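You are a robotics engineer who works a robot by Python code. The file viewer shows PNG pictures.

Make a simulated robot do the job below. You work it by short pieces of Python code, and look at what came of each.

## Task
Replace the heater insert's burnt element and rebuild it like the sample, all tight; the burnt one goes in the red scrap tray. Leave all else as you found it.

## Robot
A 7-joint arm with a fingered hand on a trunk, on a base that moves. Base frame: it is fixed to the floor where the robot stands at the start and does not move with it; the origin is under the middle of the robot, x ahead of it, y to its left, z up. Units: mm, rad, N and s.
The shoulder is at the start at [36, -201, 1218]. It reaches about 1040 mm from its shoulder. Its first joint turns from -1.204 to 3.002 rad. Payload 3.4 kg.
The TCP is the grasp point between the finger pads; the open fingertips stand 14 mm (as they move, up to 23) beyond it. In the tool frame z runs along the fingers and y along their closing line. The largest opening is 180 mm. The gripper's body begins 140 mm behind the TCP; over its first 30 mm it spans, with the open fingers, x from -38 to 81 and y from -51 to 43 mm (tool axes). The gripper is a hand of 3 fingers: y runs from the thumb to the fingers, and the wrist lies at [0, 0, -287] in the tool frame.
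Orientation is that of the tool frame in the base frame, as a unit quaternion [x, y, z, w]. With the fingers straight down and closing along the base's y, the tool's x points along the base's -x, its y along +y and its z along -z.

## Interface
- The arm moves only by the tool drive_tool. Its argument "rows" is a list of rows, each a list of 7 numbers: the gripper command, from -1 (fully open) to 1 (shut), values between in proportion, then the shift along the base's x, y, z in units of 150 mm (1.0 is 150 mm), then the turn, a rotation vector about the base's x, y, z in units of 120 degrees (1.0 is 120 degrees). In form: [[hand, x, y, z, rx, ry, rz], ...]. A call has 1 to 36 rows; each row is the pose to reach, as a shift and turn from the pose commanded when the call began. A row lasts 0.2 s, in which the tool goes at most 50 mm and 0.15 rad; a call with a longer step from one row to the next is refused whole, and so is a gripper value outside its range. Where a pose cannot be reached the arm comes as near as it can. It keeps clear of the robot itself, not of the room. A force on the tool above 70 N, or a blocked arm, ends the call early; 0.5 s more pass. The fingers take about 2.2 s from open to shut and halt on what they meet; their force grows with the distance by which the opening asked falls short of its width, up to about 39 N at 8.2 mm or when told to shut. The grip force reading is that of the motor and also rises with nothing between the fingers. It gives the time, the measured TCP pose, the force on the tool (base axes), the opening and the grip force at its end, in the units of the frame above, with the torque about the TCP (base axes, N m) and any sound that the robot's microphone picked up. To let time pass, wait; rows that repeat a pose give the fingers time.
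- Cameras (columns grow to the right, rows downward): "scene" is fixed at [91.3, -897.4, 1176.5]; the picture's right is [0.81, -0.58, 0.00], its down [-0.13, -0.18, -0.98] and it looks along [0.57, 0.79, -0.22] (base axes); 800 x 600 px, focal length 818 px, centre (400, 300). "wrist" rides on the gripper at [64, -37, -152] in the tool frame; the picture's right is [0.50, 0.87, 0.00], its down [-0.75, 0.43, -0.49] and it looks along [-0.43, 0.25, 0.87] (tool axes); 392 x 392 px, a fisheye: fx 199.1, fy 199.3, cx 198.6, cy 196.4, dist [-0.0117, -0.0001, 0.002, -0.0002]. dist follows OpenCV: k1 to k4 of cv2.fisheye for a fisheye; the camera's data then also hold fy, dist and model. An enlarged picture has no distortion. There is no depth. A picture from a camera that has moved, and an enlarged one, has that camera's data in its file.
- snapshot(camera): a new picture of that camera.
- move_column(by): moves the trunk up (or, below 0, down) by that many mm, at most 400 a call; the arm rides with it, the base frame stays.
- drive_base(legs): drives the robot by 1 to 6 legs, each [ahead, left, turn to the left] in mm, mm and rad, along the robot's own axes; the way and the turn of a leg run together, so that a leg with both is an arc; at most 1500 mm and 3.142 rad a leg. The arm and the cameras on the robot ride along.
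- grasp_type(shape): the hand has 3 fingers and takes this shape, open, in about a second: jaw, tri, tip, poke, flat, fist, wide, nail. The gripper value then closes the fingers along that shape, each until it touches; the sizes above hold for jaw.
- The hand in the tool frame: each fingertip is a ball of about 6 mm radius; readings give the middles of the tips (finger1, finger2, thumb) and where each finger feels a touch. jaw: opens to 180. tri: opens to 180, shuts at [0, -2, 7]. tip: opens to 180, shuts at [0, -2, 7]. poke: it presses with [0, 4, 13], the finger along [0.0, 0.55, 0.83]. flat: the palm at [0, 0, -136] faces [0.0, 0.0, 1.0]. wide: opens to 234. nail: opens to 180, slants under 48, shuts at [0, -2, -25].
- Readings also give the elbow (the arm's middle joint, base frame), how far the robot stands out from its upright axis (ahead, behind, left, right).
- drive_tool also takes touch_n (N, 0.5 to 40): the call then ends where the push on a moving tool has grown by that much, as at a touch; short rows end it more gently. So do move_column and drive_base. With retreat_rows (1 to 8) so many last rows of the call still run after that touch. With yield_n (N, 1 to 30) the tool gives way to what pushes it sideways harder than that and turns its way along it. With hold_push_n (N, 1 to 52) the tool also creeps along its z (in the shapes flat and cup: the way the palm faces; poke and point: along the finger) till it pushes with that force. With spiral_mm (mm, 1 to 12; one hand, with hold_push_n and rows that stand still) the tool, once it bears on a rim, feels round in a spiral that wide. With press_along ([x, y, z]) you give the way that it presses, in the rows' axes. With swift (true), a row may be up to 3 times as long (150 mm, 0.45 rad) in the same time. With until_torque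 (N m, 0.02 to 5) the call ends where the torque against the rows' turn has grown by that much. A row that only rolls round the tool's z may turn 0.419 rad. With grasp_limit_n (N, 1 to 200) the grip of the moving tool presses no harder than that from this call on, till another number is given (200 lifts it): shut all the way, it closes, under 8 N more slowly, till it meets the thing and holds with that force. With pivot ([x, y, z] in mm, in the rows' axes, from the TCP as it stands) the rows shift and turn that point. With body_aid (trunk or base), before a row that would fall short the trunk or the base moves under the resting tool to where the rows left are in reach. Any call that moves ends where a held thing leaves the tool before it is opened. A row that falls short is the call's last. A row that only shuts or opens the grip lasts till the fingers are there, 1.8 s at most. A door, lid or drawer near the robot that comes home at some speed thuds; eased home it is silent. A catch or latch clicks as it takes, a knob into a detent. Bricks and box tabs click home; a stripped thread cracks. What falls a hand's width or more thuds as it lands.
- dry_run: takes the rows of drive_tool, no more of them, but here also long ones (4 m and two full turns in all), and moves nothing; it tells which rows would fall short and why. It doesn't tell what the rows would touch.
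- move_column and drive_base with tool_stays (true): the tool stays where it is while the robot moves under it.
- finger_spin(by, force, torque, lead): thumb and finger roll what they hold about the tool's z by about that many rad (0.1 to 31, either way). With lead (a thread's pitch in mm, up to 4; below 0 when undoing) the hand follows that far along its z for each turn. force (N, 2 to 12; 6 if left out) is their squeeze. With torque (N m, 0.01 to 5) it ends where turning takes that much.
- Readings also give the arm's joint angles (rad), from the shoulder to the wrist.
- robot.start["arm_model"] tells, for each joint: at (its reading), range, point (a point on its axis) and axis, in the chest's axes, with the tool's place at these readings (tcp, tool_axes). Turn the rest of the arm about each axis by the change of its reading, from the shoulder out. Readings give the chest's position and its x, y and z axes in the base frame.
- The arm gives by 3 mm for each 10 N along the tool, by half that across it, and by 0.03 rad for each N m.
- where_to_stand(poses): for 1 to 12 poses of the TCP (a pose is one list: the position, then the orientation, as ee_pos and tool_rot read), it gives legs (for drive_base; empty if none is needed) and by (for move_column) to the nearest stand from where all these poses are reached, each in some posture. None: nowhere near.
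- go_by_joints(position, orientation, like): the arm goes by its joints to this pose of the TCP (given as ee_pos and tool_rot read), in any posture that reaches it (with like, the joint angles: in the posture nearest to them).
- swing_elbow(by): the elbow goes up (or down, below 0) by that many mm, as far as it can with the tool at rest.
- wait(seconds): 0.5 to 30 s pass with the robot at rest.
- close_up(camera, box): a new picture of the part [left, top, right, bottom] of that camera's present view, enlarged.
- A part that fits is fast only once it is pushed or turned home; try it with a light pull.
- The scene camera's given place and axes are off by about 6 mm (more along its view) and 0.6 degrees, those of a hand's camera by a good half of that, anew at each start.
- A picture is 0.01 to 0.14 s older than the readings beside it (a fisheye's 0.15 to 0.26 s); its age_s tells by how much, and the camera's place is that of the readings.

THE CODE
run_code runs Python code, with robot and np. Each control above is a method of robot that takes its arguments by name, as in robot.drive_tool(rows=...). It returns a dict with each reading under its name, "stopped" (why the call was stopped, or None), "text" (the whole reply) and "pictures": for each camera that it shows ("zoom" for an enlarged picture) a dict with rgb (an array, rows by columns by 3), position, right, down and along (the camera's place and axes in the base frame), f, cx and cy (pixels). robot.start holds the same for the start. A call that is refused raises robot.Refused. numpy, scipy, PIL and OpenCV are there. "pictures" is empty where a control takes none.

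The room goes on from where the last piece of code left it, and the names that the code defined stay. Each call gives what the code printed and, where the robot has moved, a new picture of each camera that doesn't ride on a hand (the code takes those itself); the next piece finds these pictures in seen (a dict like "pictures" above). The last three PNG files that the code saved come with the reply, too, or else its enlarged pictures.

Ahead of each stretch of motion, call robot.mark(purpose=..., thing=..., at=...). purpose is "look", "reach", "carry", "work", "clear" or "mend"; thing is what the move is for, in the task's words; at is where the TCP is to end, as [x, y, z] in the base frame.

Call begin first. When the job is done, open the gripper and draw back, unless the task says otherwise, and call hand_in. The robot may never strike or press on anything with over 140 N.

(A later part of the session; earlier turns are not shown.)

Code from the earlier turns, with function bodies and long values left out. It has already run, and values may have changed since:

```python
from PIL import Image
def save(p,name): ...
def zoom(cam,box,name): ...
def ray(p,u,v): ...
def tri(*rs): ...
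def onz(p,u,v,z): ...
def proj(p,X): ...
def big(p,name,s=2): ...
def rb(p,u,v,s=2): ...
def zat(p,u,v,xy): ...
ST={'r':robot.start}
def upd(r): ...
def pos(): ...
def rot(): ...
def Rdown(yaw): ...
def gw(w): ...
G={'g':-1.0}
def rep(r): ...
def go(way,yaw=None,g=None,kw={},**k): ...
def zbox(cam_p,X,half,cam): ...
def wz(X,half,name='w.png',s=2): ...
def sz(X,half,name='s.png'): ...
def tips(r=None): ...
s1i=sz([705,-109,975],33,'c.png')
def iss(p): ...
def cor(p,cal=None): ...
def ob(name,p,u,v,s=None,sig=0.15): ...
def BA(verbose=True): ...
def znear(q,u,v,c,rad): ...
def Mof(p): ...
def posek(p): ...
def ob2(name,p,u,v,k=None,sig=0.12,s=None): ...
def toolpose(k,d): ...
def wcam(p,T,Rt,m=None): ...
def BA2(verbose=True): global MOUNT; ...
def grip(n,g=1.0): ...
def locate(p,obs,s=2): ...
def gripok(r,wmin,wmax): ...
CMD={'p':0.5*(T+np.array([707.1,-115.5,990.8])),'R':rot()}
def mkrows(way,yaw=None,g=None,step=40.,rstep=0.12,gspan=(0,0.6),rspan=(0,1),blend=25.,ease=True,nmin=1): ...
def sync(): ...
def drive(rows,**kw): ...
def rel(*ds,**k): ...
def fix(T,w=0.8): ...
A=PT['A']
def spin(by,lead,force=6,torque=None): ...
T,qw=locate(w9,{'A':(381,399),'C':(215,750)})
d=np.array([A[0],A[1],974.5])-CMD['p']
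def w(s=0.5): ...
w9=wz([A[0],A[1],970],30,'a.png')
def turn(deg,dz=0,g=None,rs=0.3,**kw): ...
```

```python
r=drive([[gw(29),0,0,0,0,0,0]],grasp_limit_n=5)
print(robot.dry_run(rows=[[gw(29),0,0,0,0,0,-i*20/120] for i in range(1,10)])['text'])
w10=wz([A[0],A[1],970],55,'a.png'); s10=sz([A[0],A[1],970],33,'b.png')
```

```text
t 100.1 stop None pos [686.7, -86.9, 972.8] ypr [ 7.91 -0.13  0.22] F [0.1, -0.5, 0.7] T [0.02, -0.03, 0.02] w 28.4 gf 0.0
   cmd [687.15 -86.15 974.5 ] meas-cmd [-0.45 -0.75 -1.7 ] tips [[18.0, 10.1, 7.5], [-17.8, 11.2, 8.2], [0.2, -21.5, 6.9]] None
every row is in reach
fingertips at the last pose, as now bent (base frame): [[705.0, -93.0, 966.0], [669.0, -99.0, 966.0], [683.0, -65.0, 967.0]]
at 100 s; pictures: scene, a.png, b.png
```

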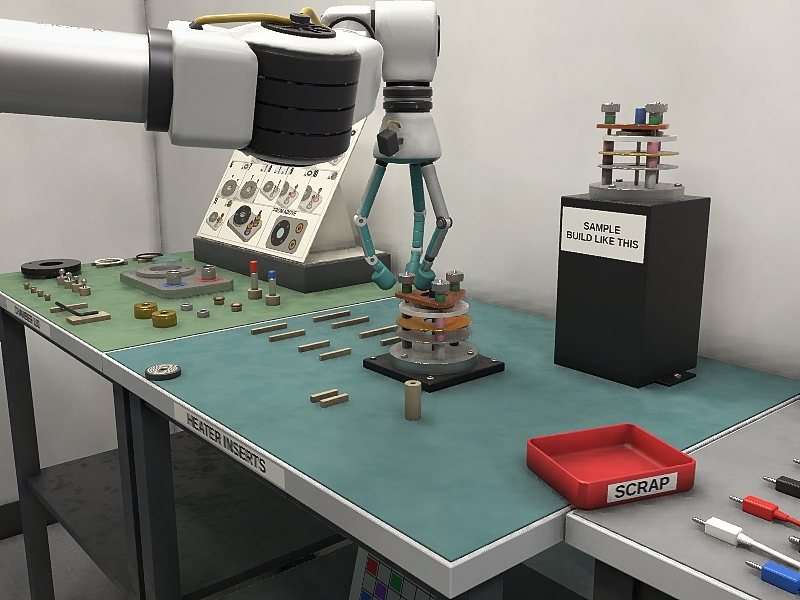

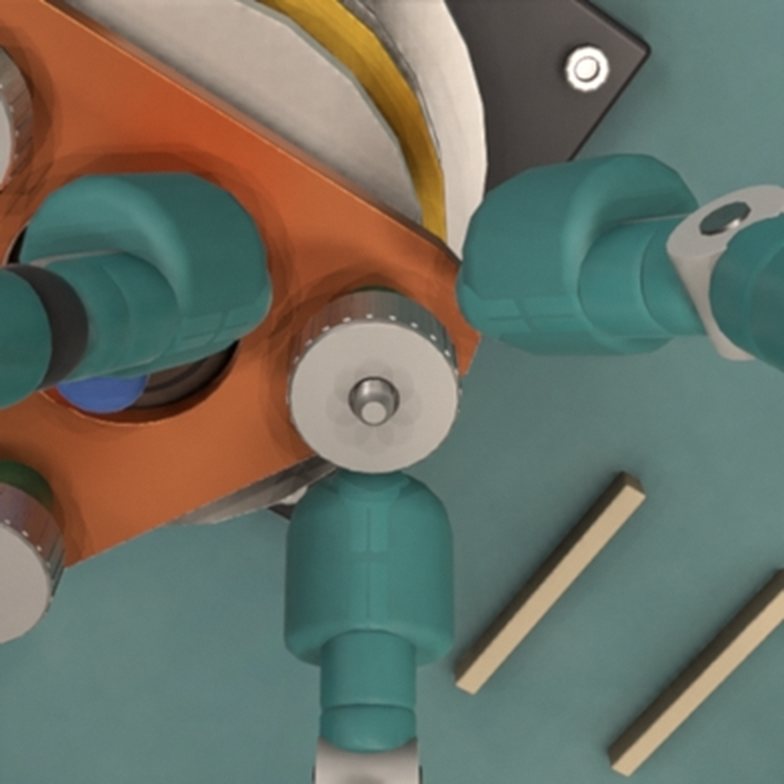

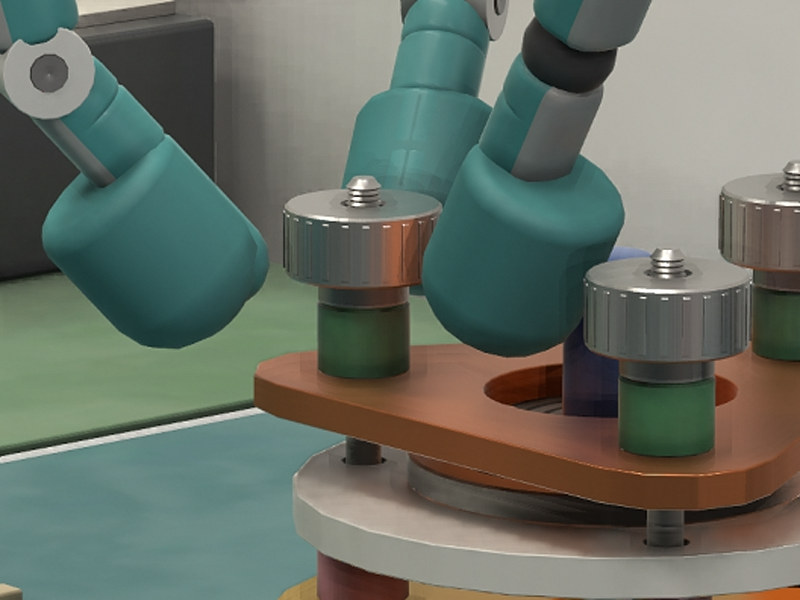

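```python
T,qw=locate(w10,{'A':(373,411)})
r=drive([[1,0,0,0,0,0,0]],grasp_limit_n=5)
if gripok(r,18,23):
    r=turn(25,rs=0.22)
    if gripok(r,18,23) and abs(r['wrist_torque'][2])<0.08:
        r=turn(80,rs=0.3)
print(r['joint angles'],r['elbow'])
s11=sz([A[0],A[1],970],33,'b.png'); w11=wz([A[0],A[1],970],30,'a.png')
```

```text
true tcp [687.14 -87.95 972.66] d [ 0.44 -1.05 -0.14  0.    0.   -0.  ] cost 0.8
t 101.6 stop None pos [686.7, -86.5, 972.7] ypr [ 7.91 -0.13  0.22] F [0.4, 0.9, -0.5] T [0.02, -0.03, 0.0] w 14.2 gf 4.4
   cmd [687.15 -86.15 974.5 ] meas-cmd [-0.45 -0.35 -1.8 ] tips [[9.6, 6.3, 6.1], [-11.9, 7.2, 6.8], [0.0, -11.3, 6.1]] [[9.6, 5.3, 5.6], [-9.9, 6.1, 6.4], [-1.5, -8.3, 6.3]]
[1.497, 0.379, -1.285, 1.375, 1.407, -1.78, -0.747] [399.6, -315.5, 1193.2]
at 102 s; pictures: scene, b.png, a.png
```

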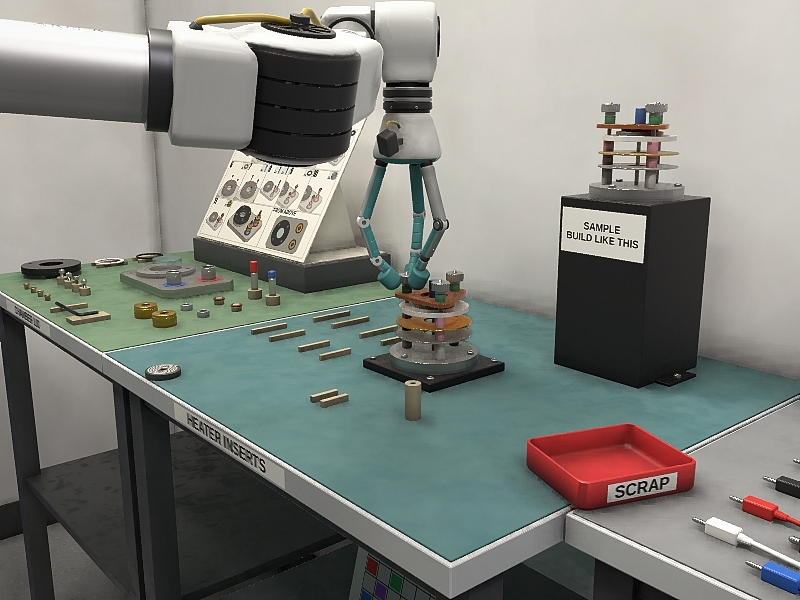

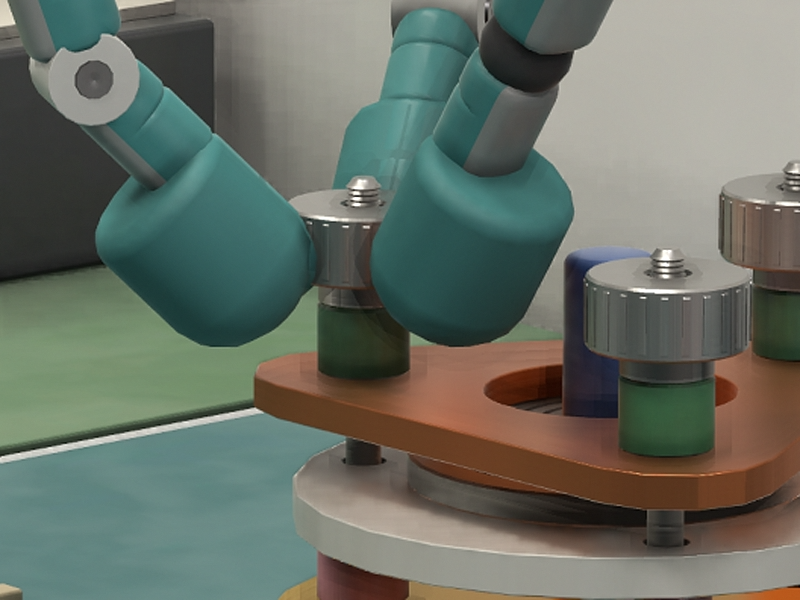

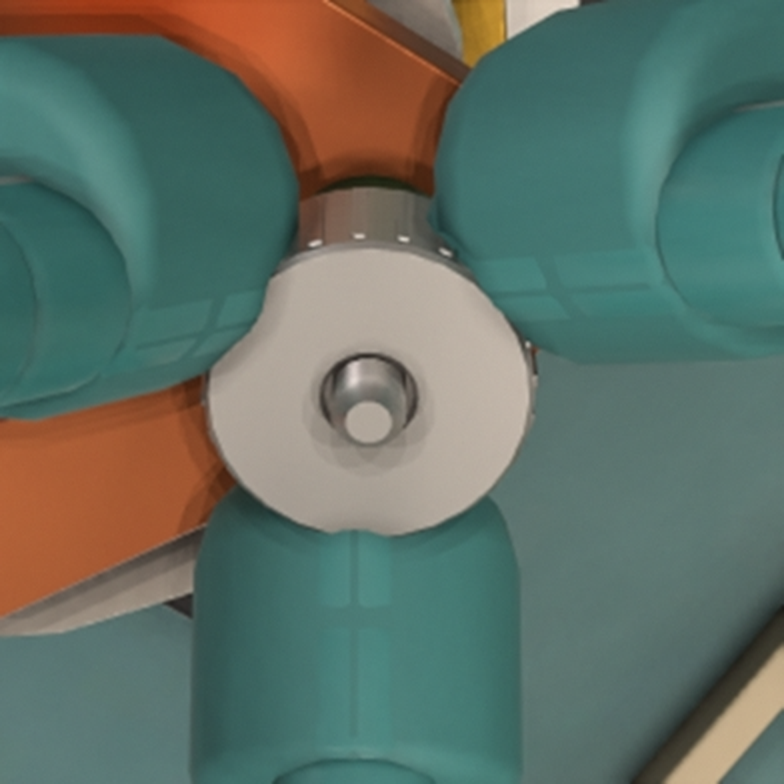

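```python
r=w(); r=w()
s11=sz([A[0],A[1],970],33,'b.png'); w11=wz([A[0],A[1],970],30,'a.png')
```

```text
t 102.1 stop None pos [686.8, -86.6, 972.6] ypr [ 7.91 -0.13  0.22] F [0.4, 1.0, 0.8] T [0.0, -0.04, 0.01] w 14.1 gf 4.9
    [[9.6, 6.3, 6.1], [-10.8, 5.5, 7.0], [-0.5, -10.3, 6.1]] [[9.2, 5.3, 6.3], [-9.5, 5.8, 6.4], [-0.9, -8.8, 5.5]] [0.23, 0.98, -0.08]
t 102.6 stop None pos [686.7, -86.6, 972.6] ypr [ 7.91 -0.13  0.22] F [0.1, 1.4, 0.1] T [0.0, 0.02, -0.05] w 13.7 gf 5.2
    [[9.7, 4.2, 5.8], [-10.8, 5.5, 7.0], [-0.5, -10.3, 6.1]] [[8.7, 5.0, 5.7], [-9.7, 6.2, 7.0], [-0.6, -9.2, 6.2]] [0.05, 1.28, 0.3]
at 103 s; pictures: scene, b.png, a.png
```

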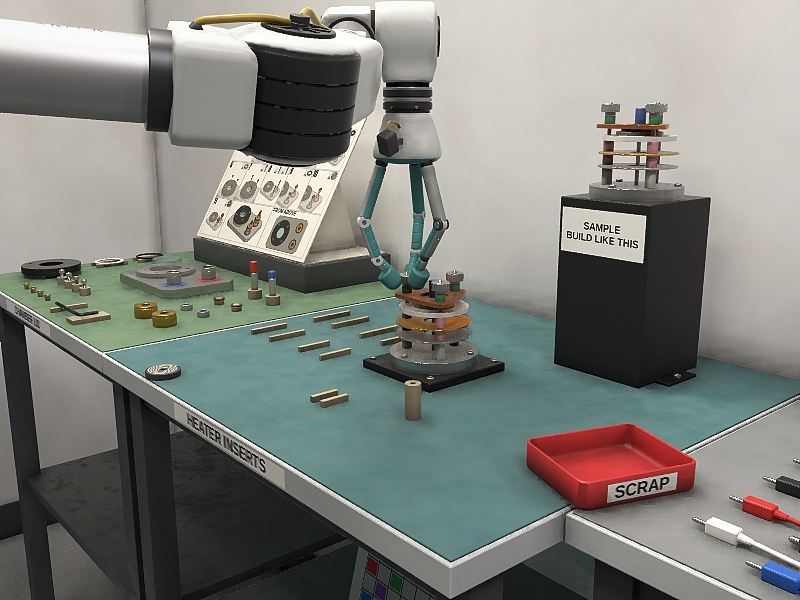

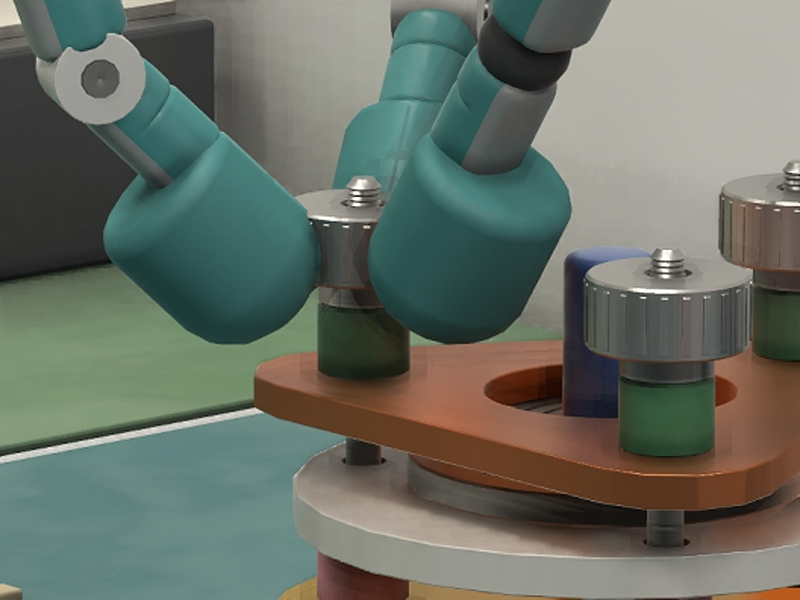

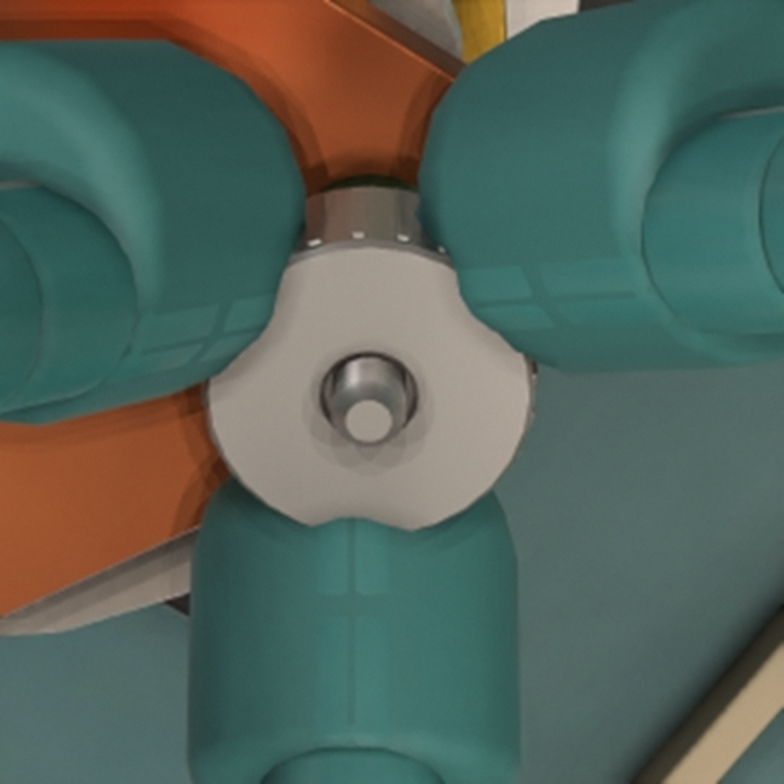

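```python
r=drive([[1,0,0,0,0,0,0]],grasp_limit_n=2.5)
r=turn(25,rs=0.22)
if (not r['stopped']) and abs(r['wrist_torque'][2])<0.08:
    r=turn(80,rs=0.3)
print(r['joint angles'],r['elbow'])
s11=sz([A[0],A[1],970],33,'b.png'); w11=wz([A[0],A[1],970],30,'a.png')
```

```text
t 103.4 stop None pos [686.8, -86.6, 972.8] ypr [ 7.91 -0.13  0.22] F [0.8, 1.0, 0.0] T [-0.03, 0.02, -0.02] w 12.9 gf 2.9
   cmd [687.15 -86.15 974.5 ] meas-cmd [-0.35 -0.45 -1.7 ] tips [[9.7, 4.2, 5.8], [-10.8, 5.5, 7.0], [0.3, -10.6, 7.6]] [[9.4, 4.5, 6.1], [-10.0, 5.8, 6.4], [-0.8, -8.7, 6.6]]
t 104.4 stop None pos [686.1, -85.4, 973.8] ypr [32.88 -0.36  0.01] F [2.5, -0.1, -0.5] T [0.02, -0.04, -0.05] w 13.3 gf 2.2
   cmd [687.15 -86.15 974.5 ] meas-cmd [-1.05  0.75 -0.7 ] tips [[10.1, 6.7, 7.3], [-11.3, 3.3, 7.0], [0.1, -11.5, 7.1]] [[9.4, 4.8, 7.5], [-10.1, 4.0, 6.4], [0.6, -9.7, 6.4]]
t 106.1 stop None pos [685.9, -85.1, 973.3] ypr [112.75  -0.32   0.35] F [1.3, 1.3, 0.3] T [-0.01, -0.03, 0.01] w 13.6 gf 2.2
   cmd [687.15 -86.15 974.5 ] meas-cmd [-1.25  1.05 -1.2 ] tips [[12.3, 5.4, 7.6], [-11.5, 5.8, 6.4], [1.0, -12.5, 6.9]] [[9.9, 4.2, 7.2], [-7.8, 4.7, 7.2], [-0.5, -10.8, 7.9]]
[1.539, 0.382, -1.342, 1.367, 1.461, -1.751, -2.571] [402.2, -313.9, 1202.9]
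at 106 s; pictures: scene, b.png, a.png
```

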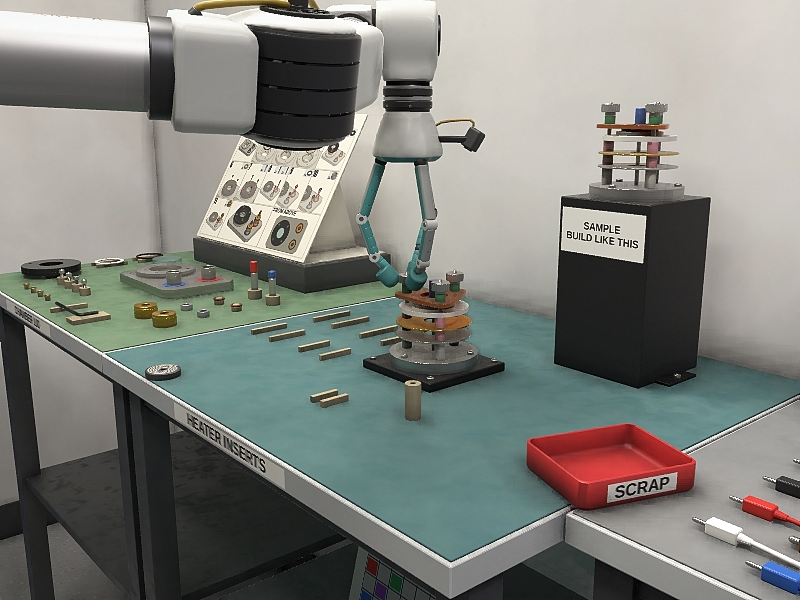

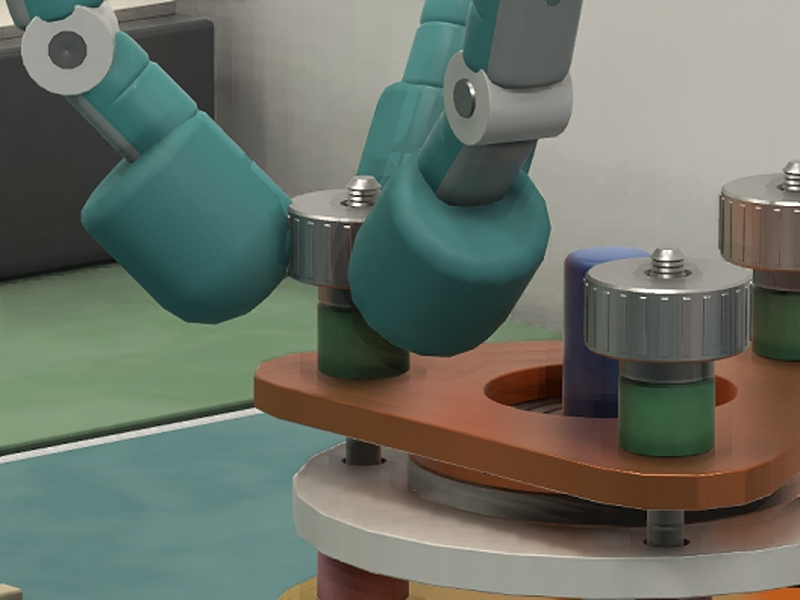

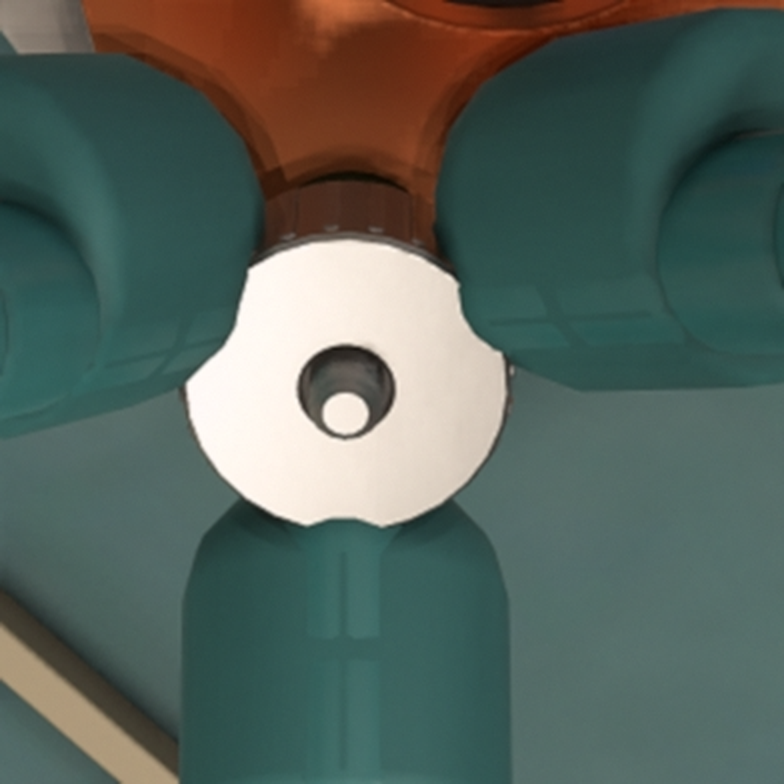

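```python
a=s10['rgb'][165:330,270:470]; b=s11['rgb'][165:330,270:470]
Image.fromarray(np.hstack([a,b])).resize((1200,495),Image.LANCZOS).save('a.png')
for p in (s10,s11):
    g=p['rgb'].astype(float).mean(2)
    print(np.round(g[184:200,318:334].mean(1)))
    print(np.round(g[212:230,318:334].mean(1)))
    print(np.round(g[278:312,326:346].mean(1)))
```

```text
[123. 123. 125. 124. 120. 125. 141. 159. 163. 161. 162. 162. 162. 162. 161. 160.]
[163. 161. 162. 162. 201. 246. 252. 224. 147.  82.  54.  75. 113. 116.  82.  72.  71.  73.]
[75. 75. 72. 71. 71. 73. 76. 75. 72. 64. 56. 48. 45. 48. 48. 48. 47. 47. 47. 47. 47. 48. 47. 48. 49. 54. 54. 49. 42. 35. 32. 30. 32. 36.]
[124. 124. 126. 125. 120. 125. 141. 158. 162. 160. 160. 160. 160. 160. 159. 158.]
[160. 159. 159. 160. 190. 226. 241. 209. 140.  85.  60.  77. 111. 118.  93.  80.  75.  79.]
[60. 60. 57. 56. 57. 58. 59. 57. 54. 51. 49. 44. 41. 43. 43. 43. 43. 44. 44. 44. 45. 45. 45. 45. 47. 52. 56. 53. 43. 34. 29. 30. 29. 29.]
at 106 s; pictures: a.png
```

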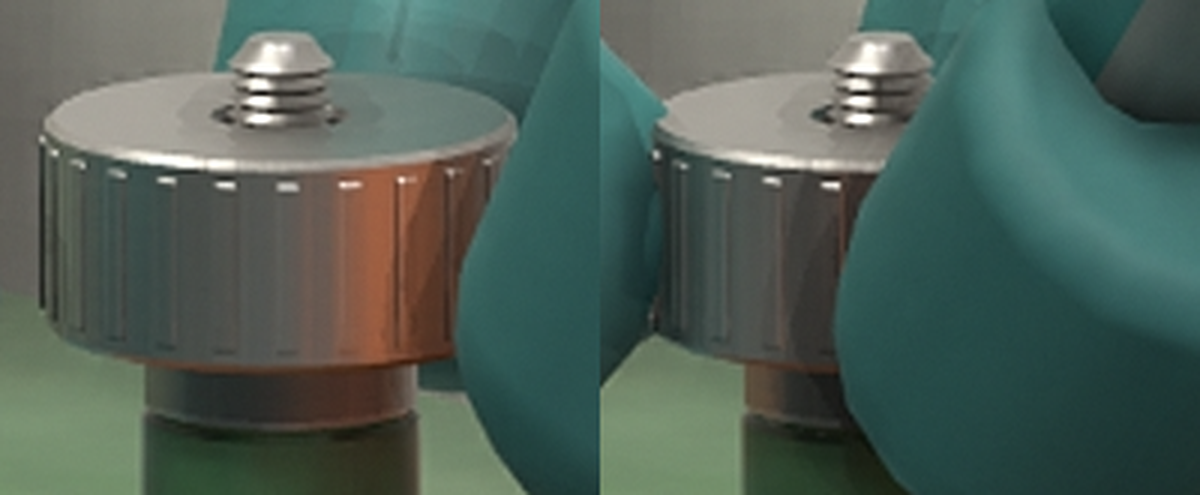

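```python
r=turn(7.5,rs=0.07)
s12=sz([A[0],A[1],970],33,None); w12=wz([A[0],A[1],970],30,'b.png')
a=s11['rgb'][165:330,270:470]; b=s12['rgb'][165:330,270:470]
Image.fromarray(np.hstack([a,b])).resize((1200,495),Image.LANCZOS).save('a.png')
```

```text
t 107.0 stop None pos [685.8, -85.2, 973.3] ypr [120.25  -0.3    0.17] F [1.7, 0.6, -1.2] T [0.02, -0.03, 0.01] w 13.2 gf 2.1
   cmd [687.15 -86.15 974.5 ] meas-cmd [-1.35  0.95 -1.2 ] tips [[11.7, 4.5, 6.9], [-11.4, 5.2, 6.7], [1.0, -11.5, 7.0]] [[10.2, 4.6, 6.4], [-8.9, 3.5, 6.8], [0.1, -11.5, 7.3]]
at 107 s; pictures: scene, b.png, a.png
```

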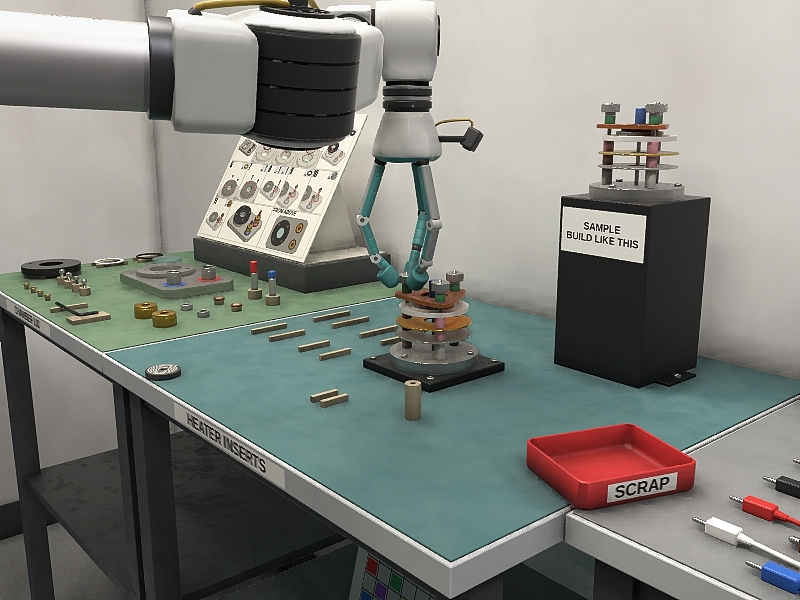

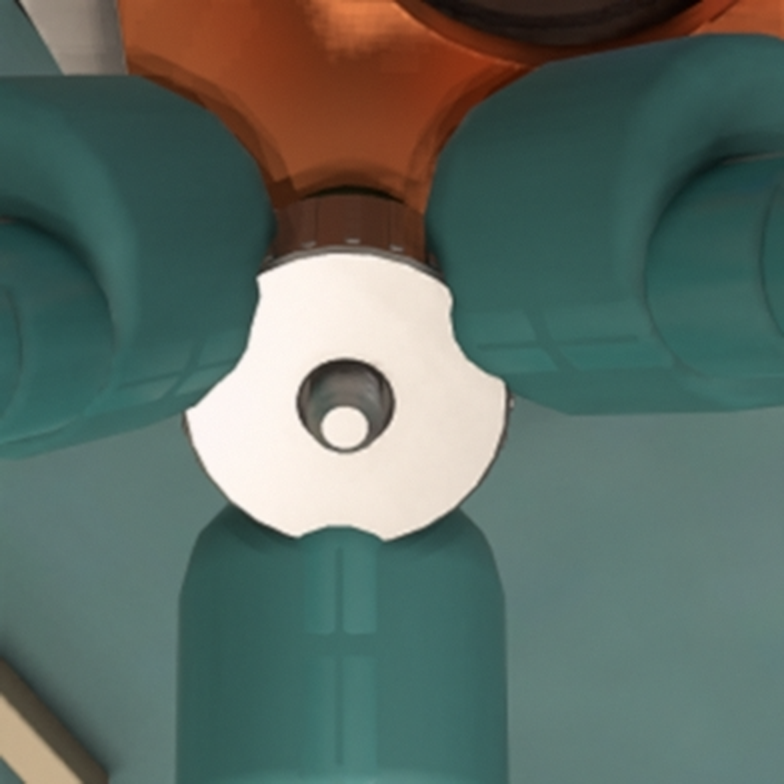

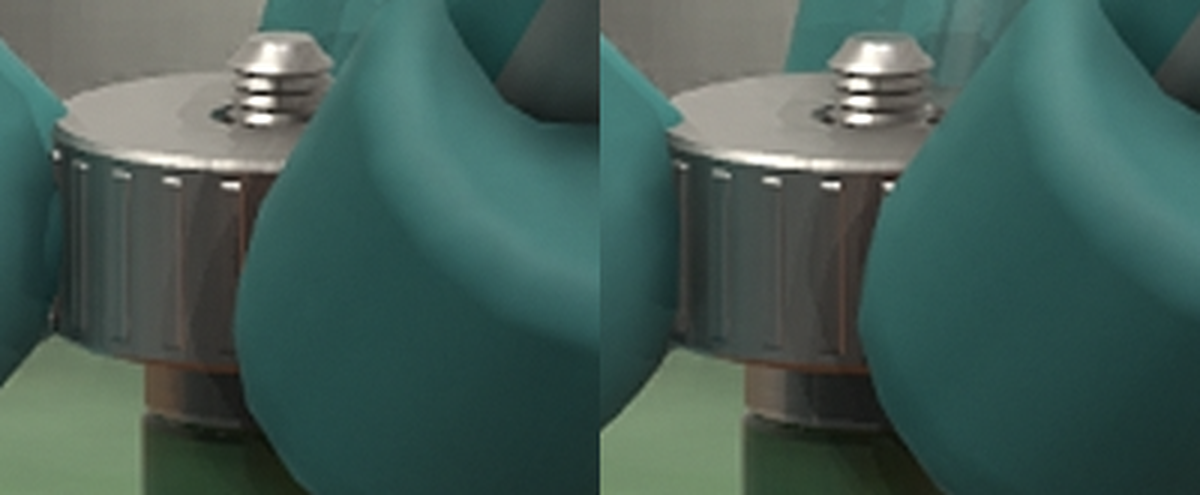

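```python
robot.mark(purpose='mend',thing='first thumb nut: grip anew',at=[A[0],A[1],975])
r=drive([[gw(29),0,0,0,0,0,0]],grasp_limit_n=7)
n=9; rows=[[gw(29 if i<n-1 else 36),0,0,1.5*i/n/150,0,0,-146.3*i/n/120] for i in range(1,n+1)]
r=drive(rows)
s13=sz([705,-109,975],33,'b.png'); w13=wz([A[0],A[1],970],55,'a.png')
```

```text
t 108.3 stop None pos [685.6, -85.2, 973.6] ypr [120.25  -0.3    0.17] F [-0.1, 0.1, 0.4] T [0.0, 0.01, -0.03] w 28.1 gf 0.1
   cmd [687.15 -86.15 974.5 ] meas-cmd [-1.55  0.95 -0.9 ] tips [[17.3, 10.0, 7.3], [-17.8, 10.2, 7.2], [-0.2, -20.4, 7.5]] None
t 110.8 stop None pos [685.0, -83.9, 975.0] ypr [-25.9   -0.22   0.05] F [0.1, -0.1, 0.3] T [0.0, -0.02, 0.0] w 35.4 gf 0.0
   cmd [687.15 -86.15 976.  ] meas-cmd [-2.15  2.25 -1.  ] tips [[20.8, 12.7, 6.5], [-21.3, 12.1, 7.1], [-0.6, -23.6, 7.8]] None
at 111 s; pictures: scene, b.png, a.png
```

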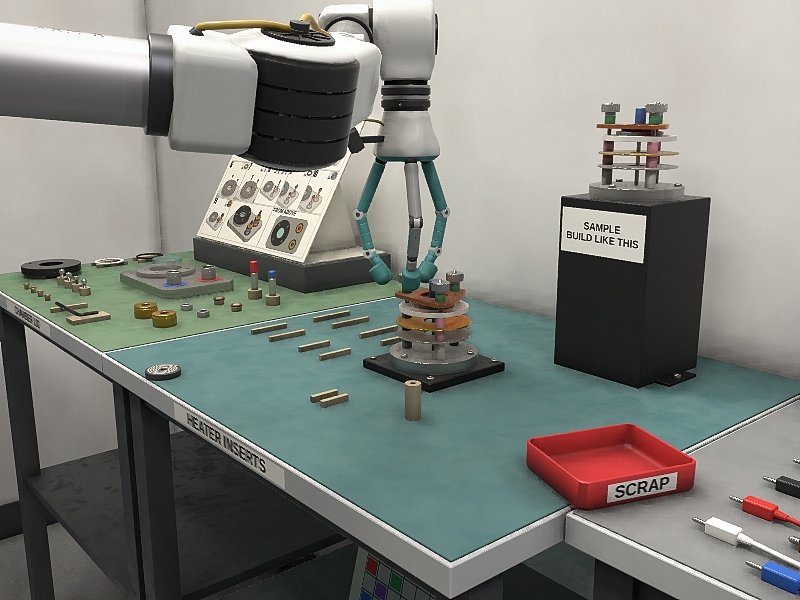

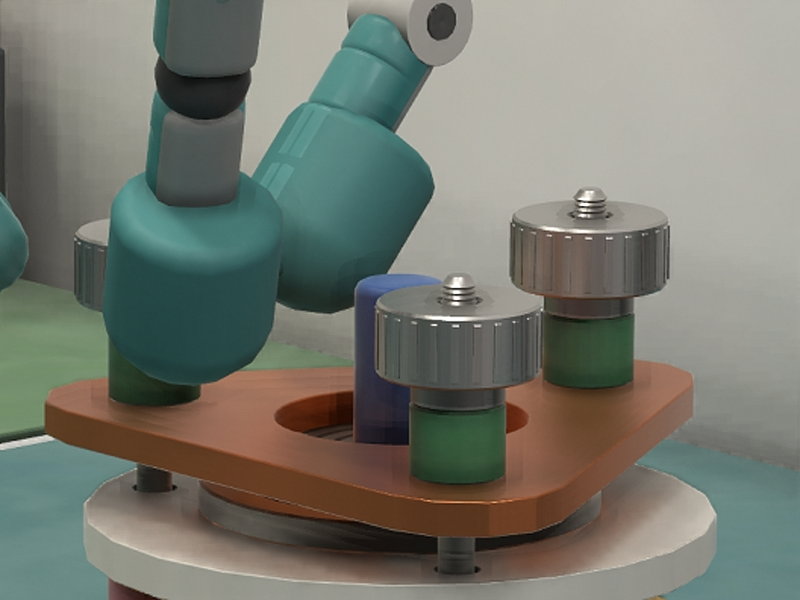

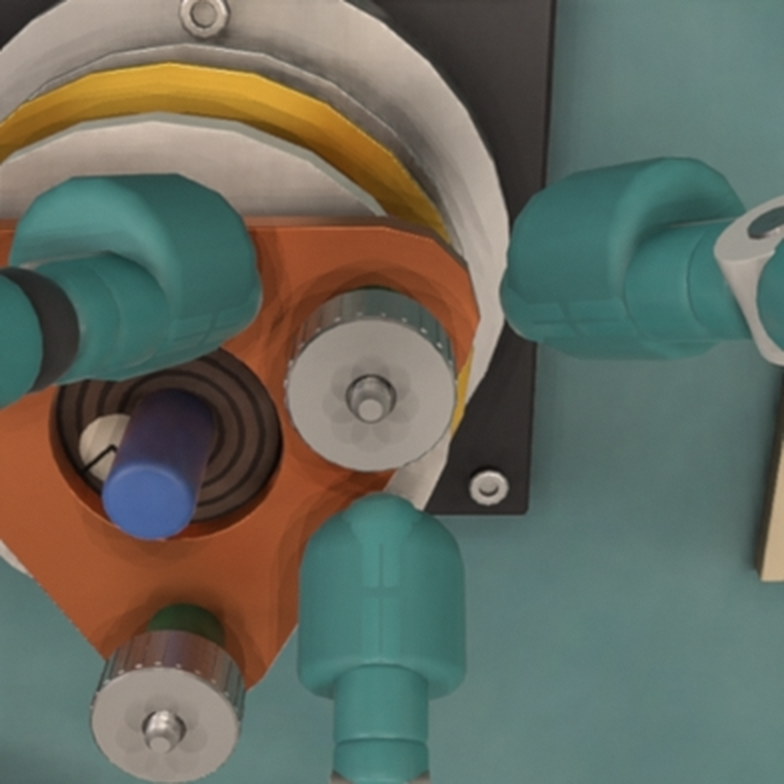

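```python
T,qw=locate(w13,{'A':(370,407),'C':(160,740)}); fix(T,1)
d=np.array([A[0],A[1],975.0])-CMD['p']; print(d)
robot.mark(purpose='work',thing='break the first thumb nut loose',at=[A[0],A[1],975])
r=drive([[gw(36),*(d/150),0,0,0],[1,*(d/150),0,0,0]],grasp_limit_n=7)
r=w()
w14=wz([A[0],A[1],970],30,'a.png'); s14=sz([A[0],A[1],970],33,'b.png')
```

```text
true tcp [687.34 -84.98 975.3 ] d [ 2.34 -1.08  0.3  -0.   -0.    0.12] cost 7.7
[-0.19 -1.17 -0.3 ]
t 112.6 stop None pos [686.7, -86.8, 974.9] ypr [-25.88  -0.11   0.03] F [-0.2, -2.5, 0.5] T [-0.04, 0.04, 0.02] w 15.6 gf 6.2
   cmd [687.15 -86.15 975.  ] meas-cmd [-0.45 -0.65 -0.1 ] tips [[13.9, 7.7, 7.2], [-12.6, 7.0, 7.4], [0.0, -12.7, 7.7]] [[10.6, 6.3, 7.3], [-7.9, 5.8, 6.9], [0.5, -8.5, 8.0]]
t 113.1 stop None pos [686.7, -86.9, 974.9] ypr [-25.88  -0.14  -0.09] F [-0.1, -2.7, 0.2] T [0.01, 0.02, 0.06] w 16.0 gf 6.8
    [[12.4, 7.8, 7.5], [-12.0, 7.0, 7.4], [-0.2, -13.5, 7.1]] [[9.9, 6.2, 7.4], [-7.4, 6.6, 6.5], [1.0, -7.9, 7.1]] [-0.19, -1.9, 0.07]
at 113 s; pictures: scene, a.png, b.png
```

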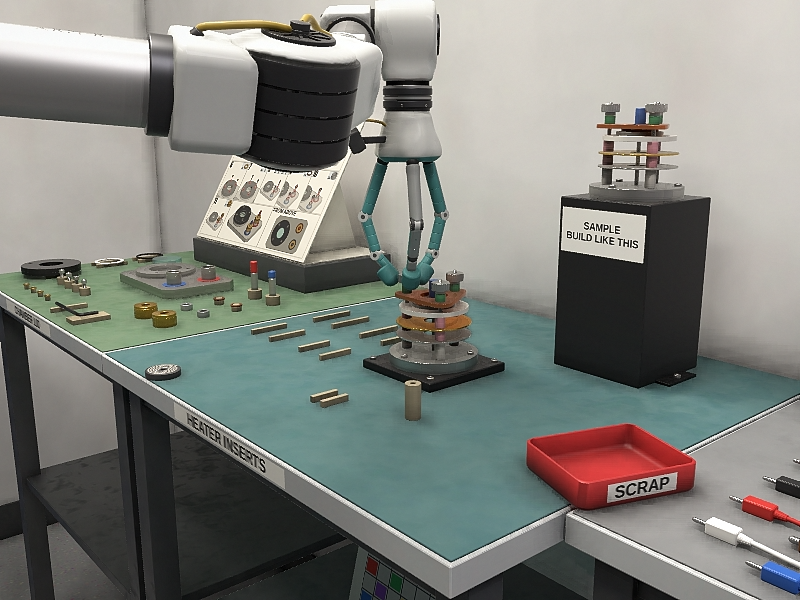

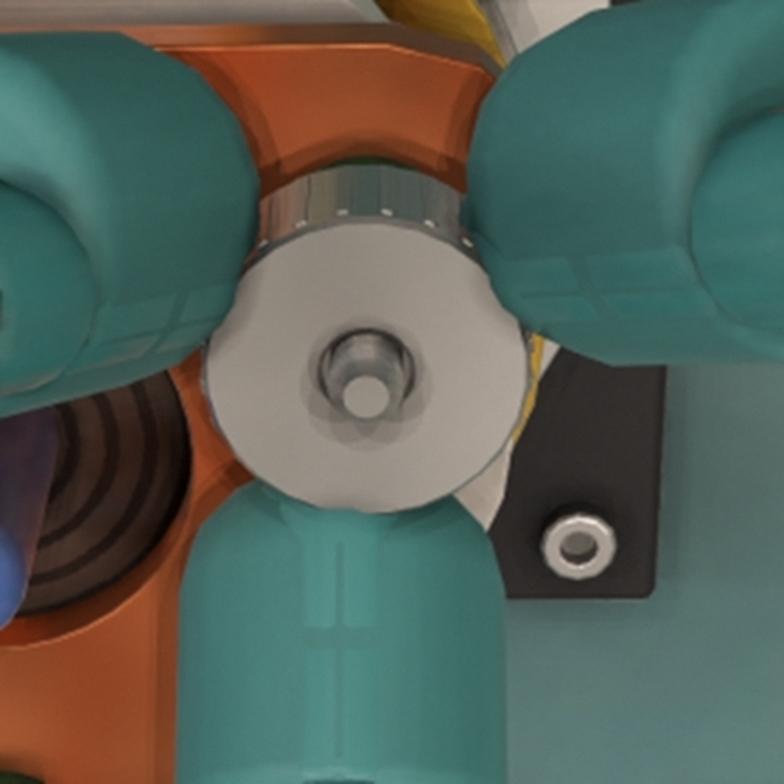

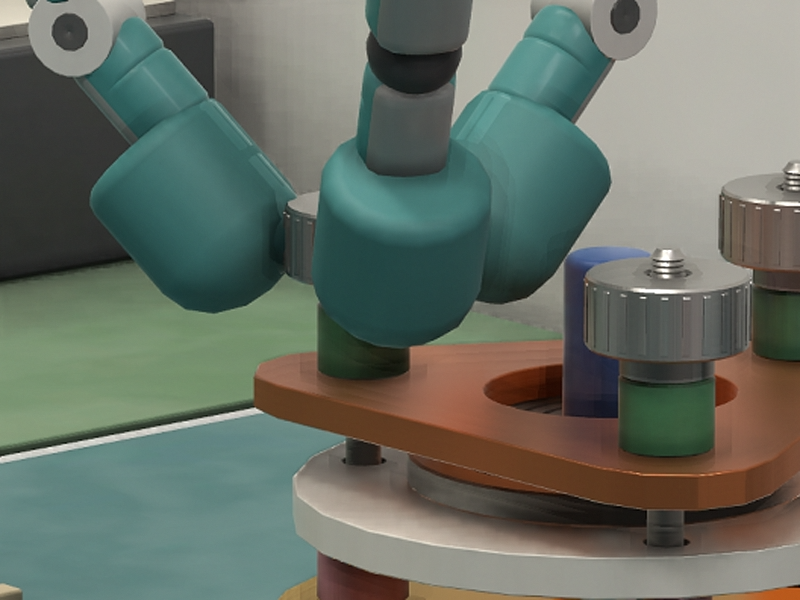

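```python
for p in (s1i,s13):
    g=p['rgb'].astype(float).mean(2)
    print(np.round(g[214:232,88:100].mean(1)))
    print(np.round(g[298:316,88:100].mean(1)))
    print(np.round(g[196:210,540:560].mean(1)))
a=s1i['rgb'][195:340,60:200]; b=s13['rgb'][195:340,60:200]
Image.fromarray(np.hstack([a,b])).resize((1120,580),Image.LANCZOS).save('a.png')
```

```text
[116. 116. 116. 116. 116. 115. 118. 134. 153. 165. 169. 170. 169. 169. 169. 169. 169. 169.]
[ 94.  93.  93.  94.  93.  88.  89.  93.  95.  94.  89.  89.  92.  98. 106. 110. 109. 109.]
[177. 177. 177. 176. 177. 169. 160. 153. 150. 153. 153. 152. 152. 152.]
[116. 115. 115. 115. 115. 114. 118. 131. 147. 157. 158. 158. 157. 156. 156. 155. 154. 155.]
[ 71.  70.  70.  70.  69.  71.  72.  72.  73.  74.  76.  82.  90.  99. 106. 110. 108. 109.]
[178. 178. 177. 176. 177. 169. 159. 153. 151. 153. 153. 154. 154. 154.]
at 113 s; pictures: a.png
```

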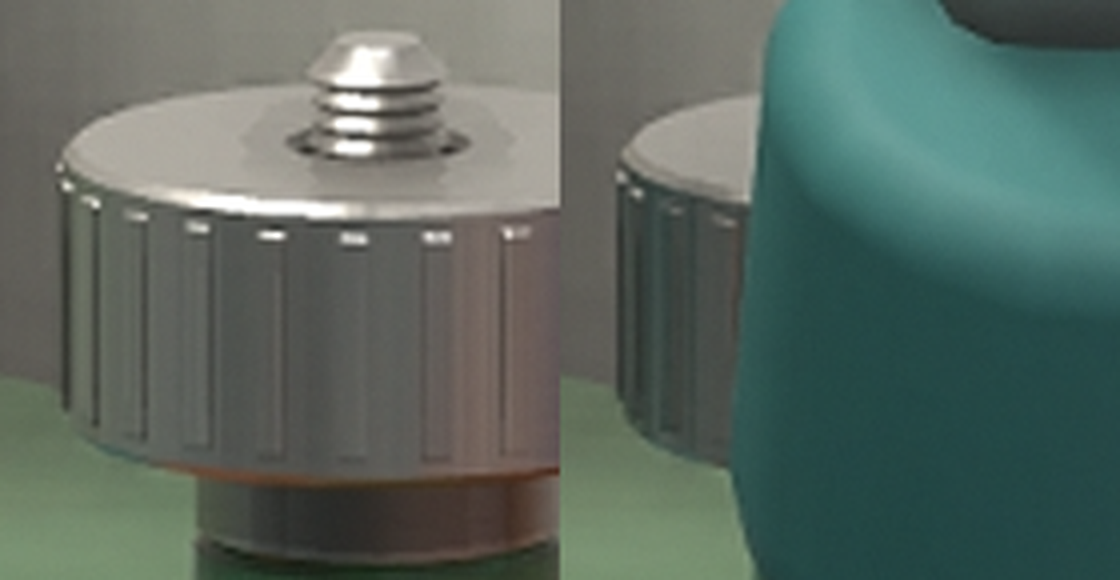

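```python
def tipinfo(r=None):
    r=r or ST['r']; f=np.array(r['fingertips']); rad=np.hypot(f[:,0],f[:,1]); ang=(np.degrees(np.arctan2(f[:,1],f[:,0]))-[30,150,270]+180)%360-180
    print('   r',rad,'ang',ang,'z',f[:,2]); return rad,ang,f[:,2]
r=drive([[1,0,0,0,0,0,0]],grasp_limit_n=20); rad,ang,zz=tipinfo()
last=0
for i in range(5):
    if r['stopped'] or rad.mean()<12.8 or abs(ang).max()>40 or zz.min()<3: break
    r=turn(12,rs=0.21); rad,ang,zz=tipinfo()
    tq=-r['wrist_torque'][2]
    if tq<last-0.05: break
    last=tq
w15=wz([A[0],A[1],970],30,'a.png'); s15=sz([A[0],A[1],970],33,'b.png')
```

```text
t 113.6 stop None pos [687.0, -87.3, 974.5] ypr [-25.88  -0.14  -0.09] F [0.7, -3.0, -0.2] T [-0.02, -0.01, 0.02] w 16.0 gf 20.1
   cmd [687.15 -86.15 975.  ] meas-cmd [-0.15 -1.15 -0.5 ] tips [[12.4, 7.8, 7.5], [-10.7, 5.3, 6.8], [-0.1, -12.2, 6.5]] [[10.2, 6.3, 7.2], [-7.8, 4.7, 6.8], [1.5, -8.8, 6.1]]
   r [14.65 11.94 12.2 ] ang [ 2.17  3.65 -0.47] z [7.5 6.8 6.5]
t 114.5 stop None pos [686.6, -87.4, 973.3] ypr [-14.14  -0.23   0.03] F [1.2, -3.5, -1.0] T [-0.02, -0.04, -0.04] w 16.0 gf 19.8
   cmd [687.15 -86.15 975.  ] meas-cmd [-0.55 -1.25 -1.7 ] tips [[10.9, 9.9, 6.2], [-13.7, 4.3, 7.1], [0.0, -11.3, 6.0]] [[8.1, 7.9, 5.8], [-9.8, 3.0, 6.3], [-0.4, -8.5, 6.1]]
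   r [14.72 14.36 11.3 ] ang [12.25 12.57  0.  ] z [6.2 7.1 6. ]
t 115.4 stop None pos [687.1, -87.9, 973.3] ypr [-2.41 -0.23 -0.11] F [4.3, -3.2, 0.3] T [-0.04, -0.01, -0.15] w 16.2 gf 19.8
   cmd [687.15 -86.15 975.  ] meas-cmd [-0.05 -1.75 -1.7 ] tips [[10.2, 10.0, 5.2], [-13.3, 1.3, 5.7], [0.7, -9.6, 5.5]] [[8.1, 9.3, 5.7], [-9.9, 2.1, 5.8], [0.1, -8.3, 5.7]]
   r [14.28 13.36  9.63] ang [14.43 24.42  4.17] z [5.2 5.7 5.5]
at 115 s; pictures: scene, a.png, b.png
```

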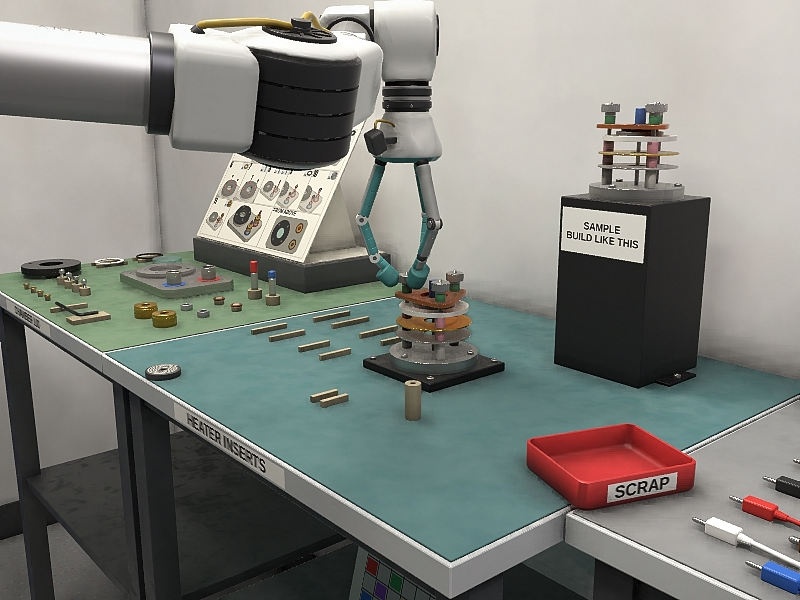

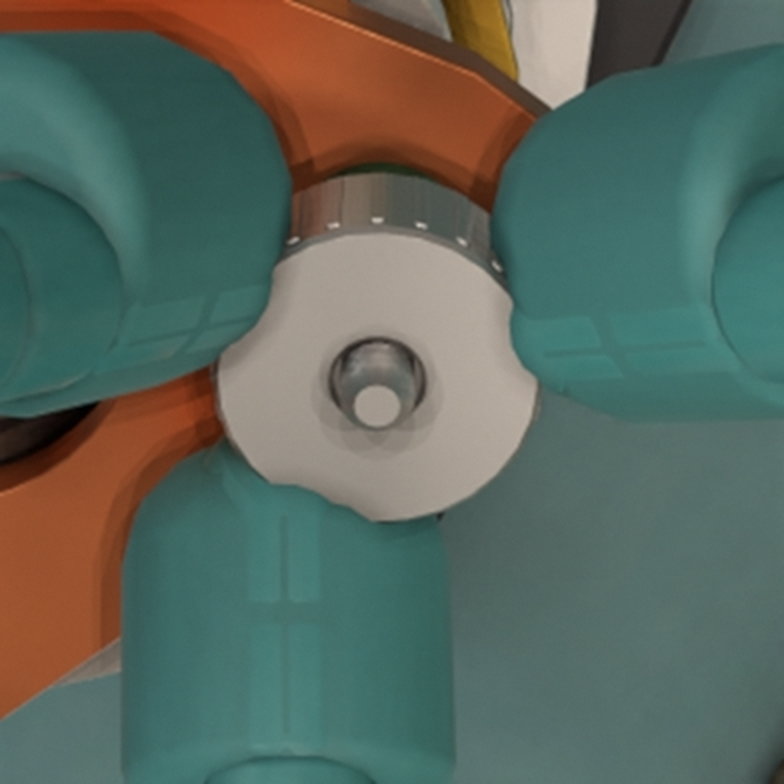

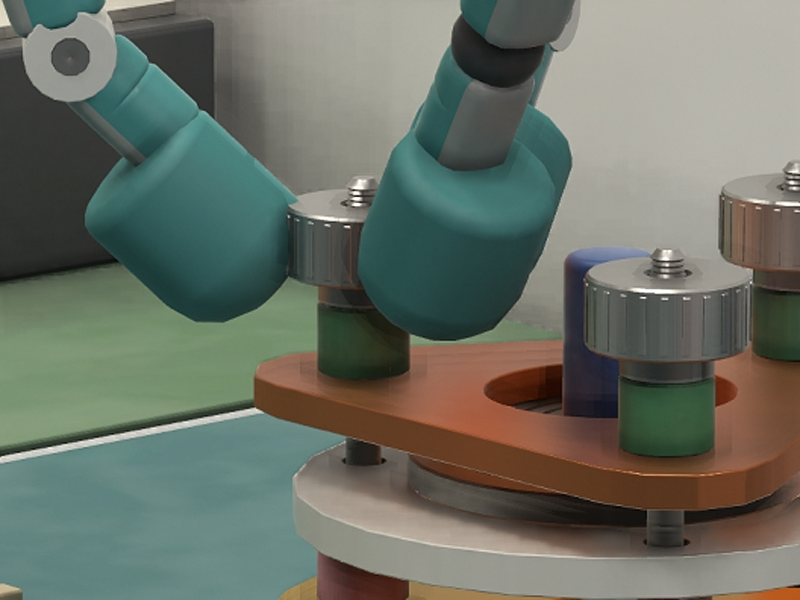

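```python
r=turn(35,rs=0.31); rad,ang,zz=tipinfo()
w15=wz([A[0],A[1],970],30,'a.png'); s15=sz([A[0],A[1],970],33,'b.png')
```

```text
t 116.5 stop None pos [684.2, -92.6, 972.9] ypr [32.52 -0.03  0.11] F [-3.9, -12.1, 0.5] T [-0.22, -0.02, 0.05] w 11.4 gf 20.4
   cmd [687.15 -86.15 975.  ] meas-cmd [-2.95 -6.45 -2.1 ] tips [[-0.1, 13.5, 3.8], [-2.4, -13.0, -0.1], [0.2, -4.0, 2.1]] None
   r [13.5  13.22  4.  ] ang [ 60.42 109.54   2.86] z [ 3.8 -0.1  2.1]
at 116 s; pictures: scene, a.png, b.png
```

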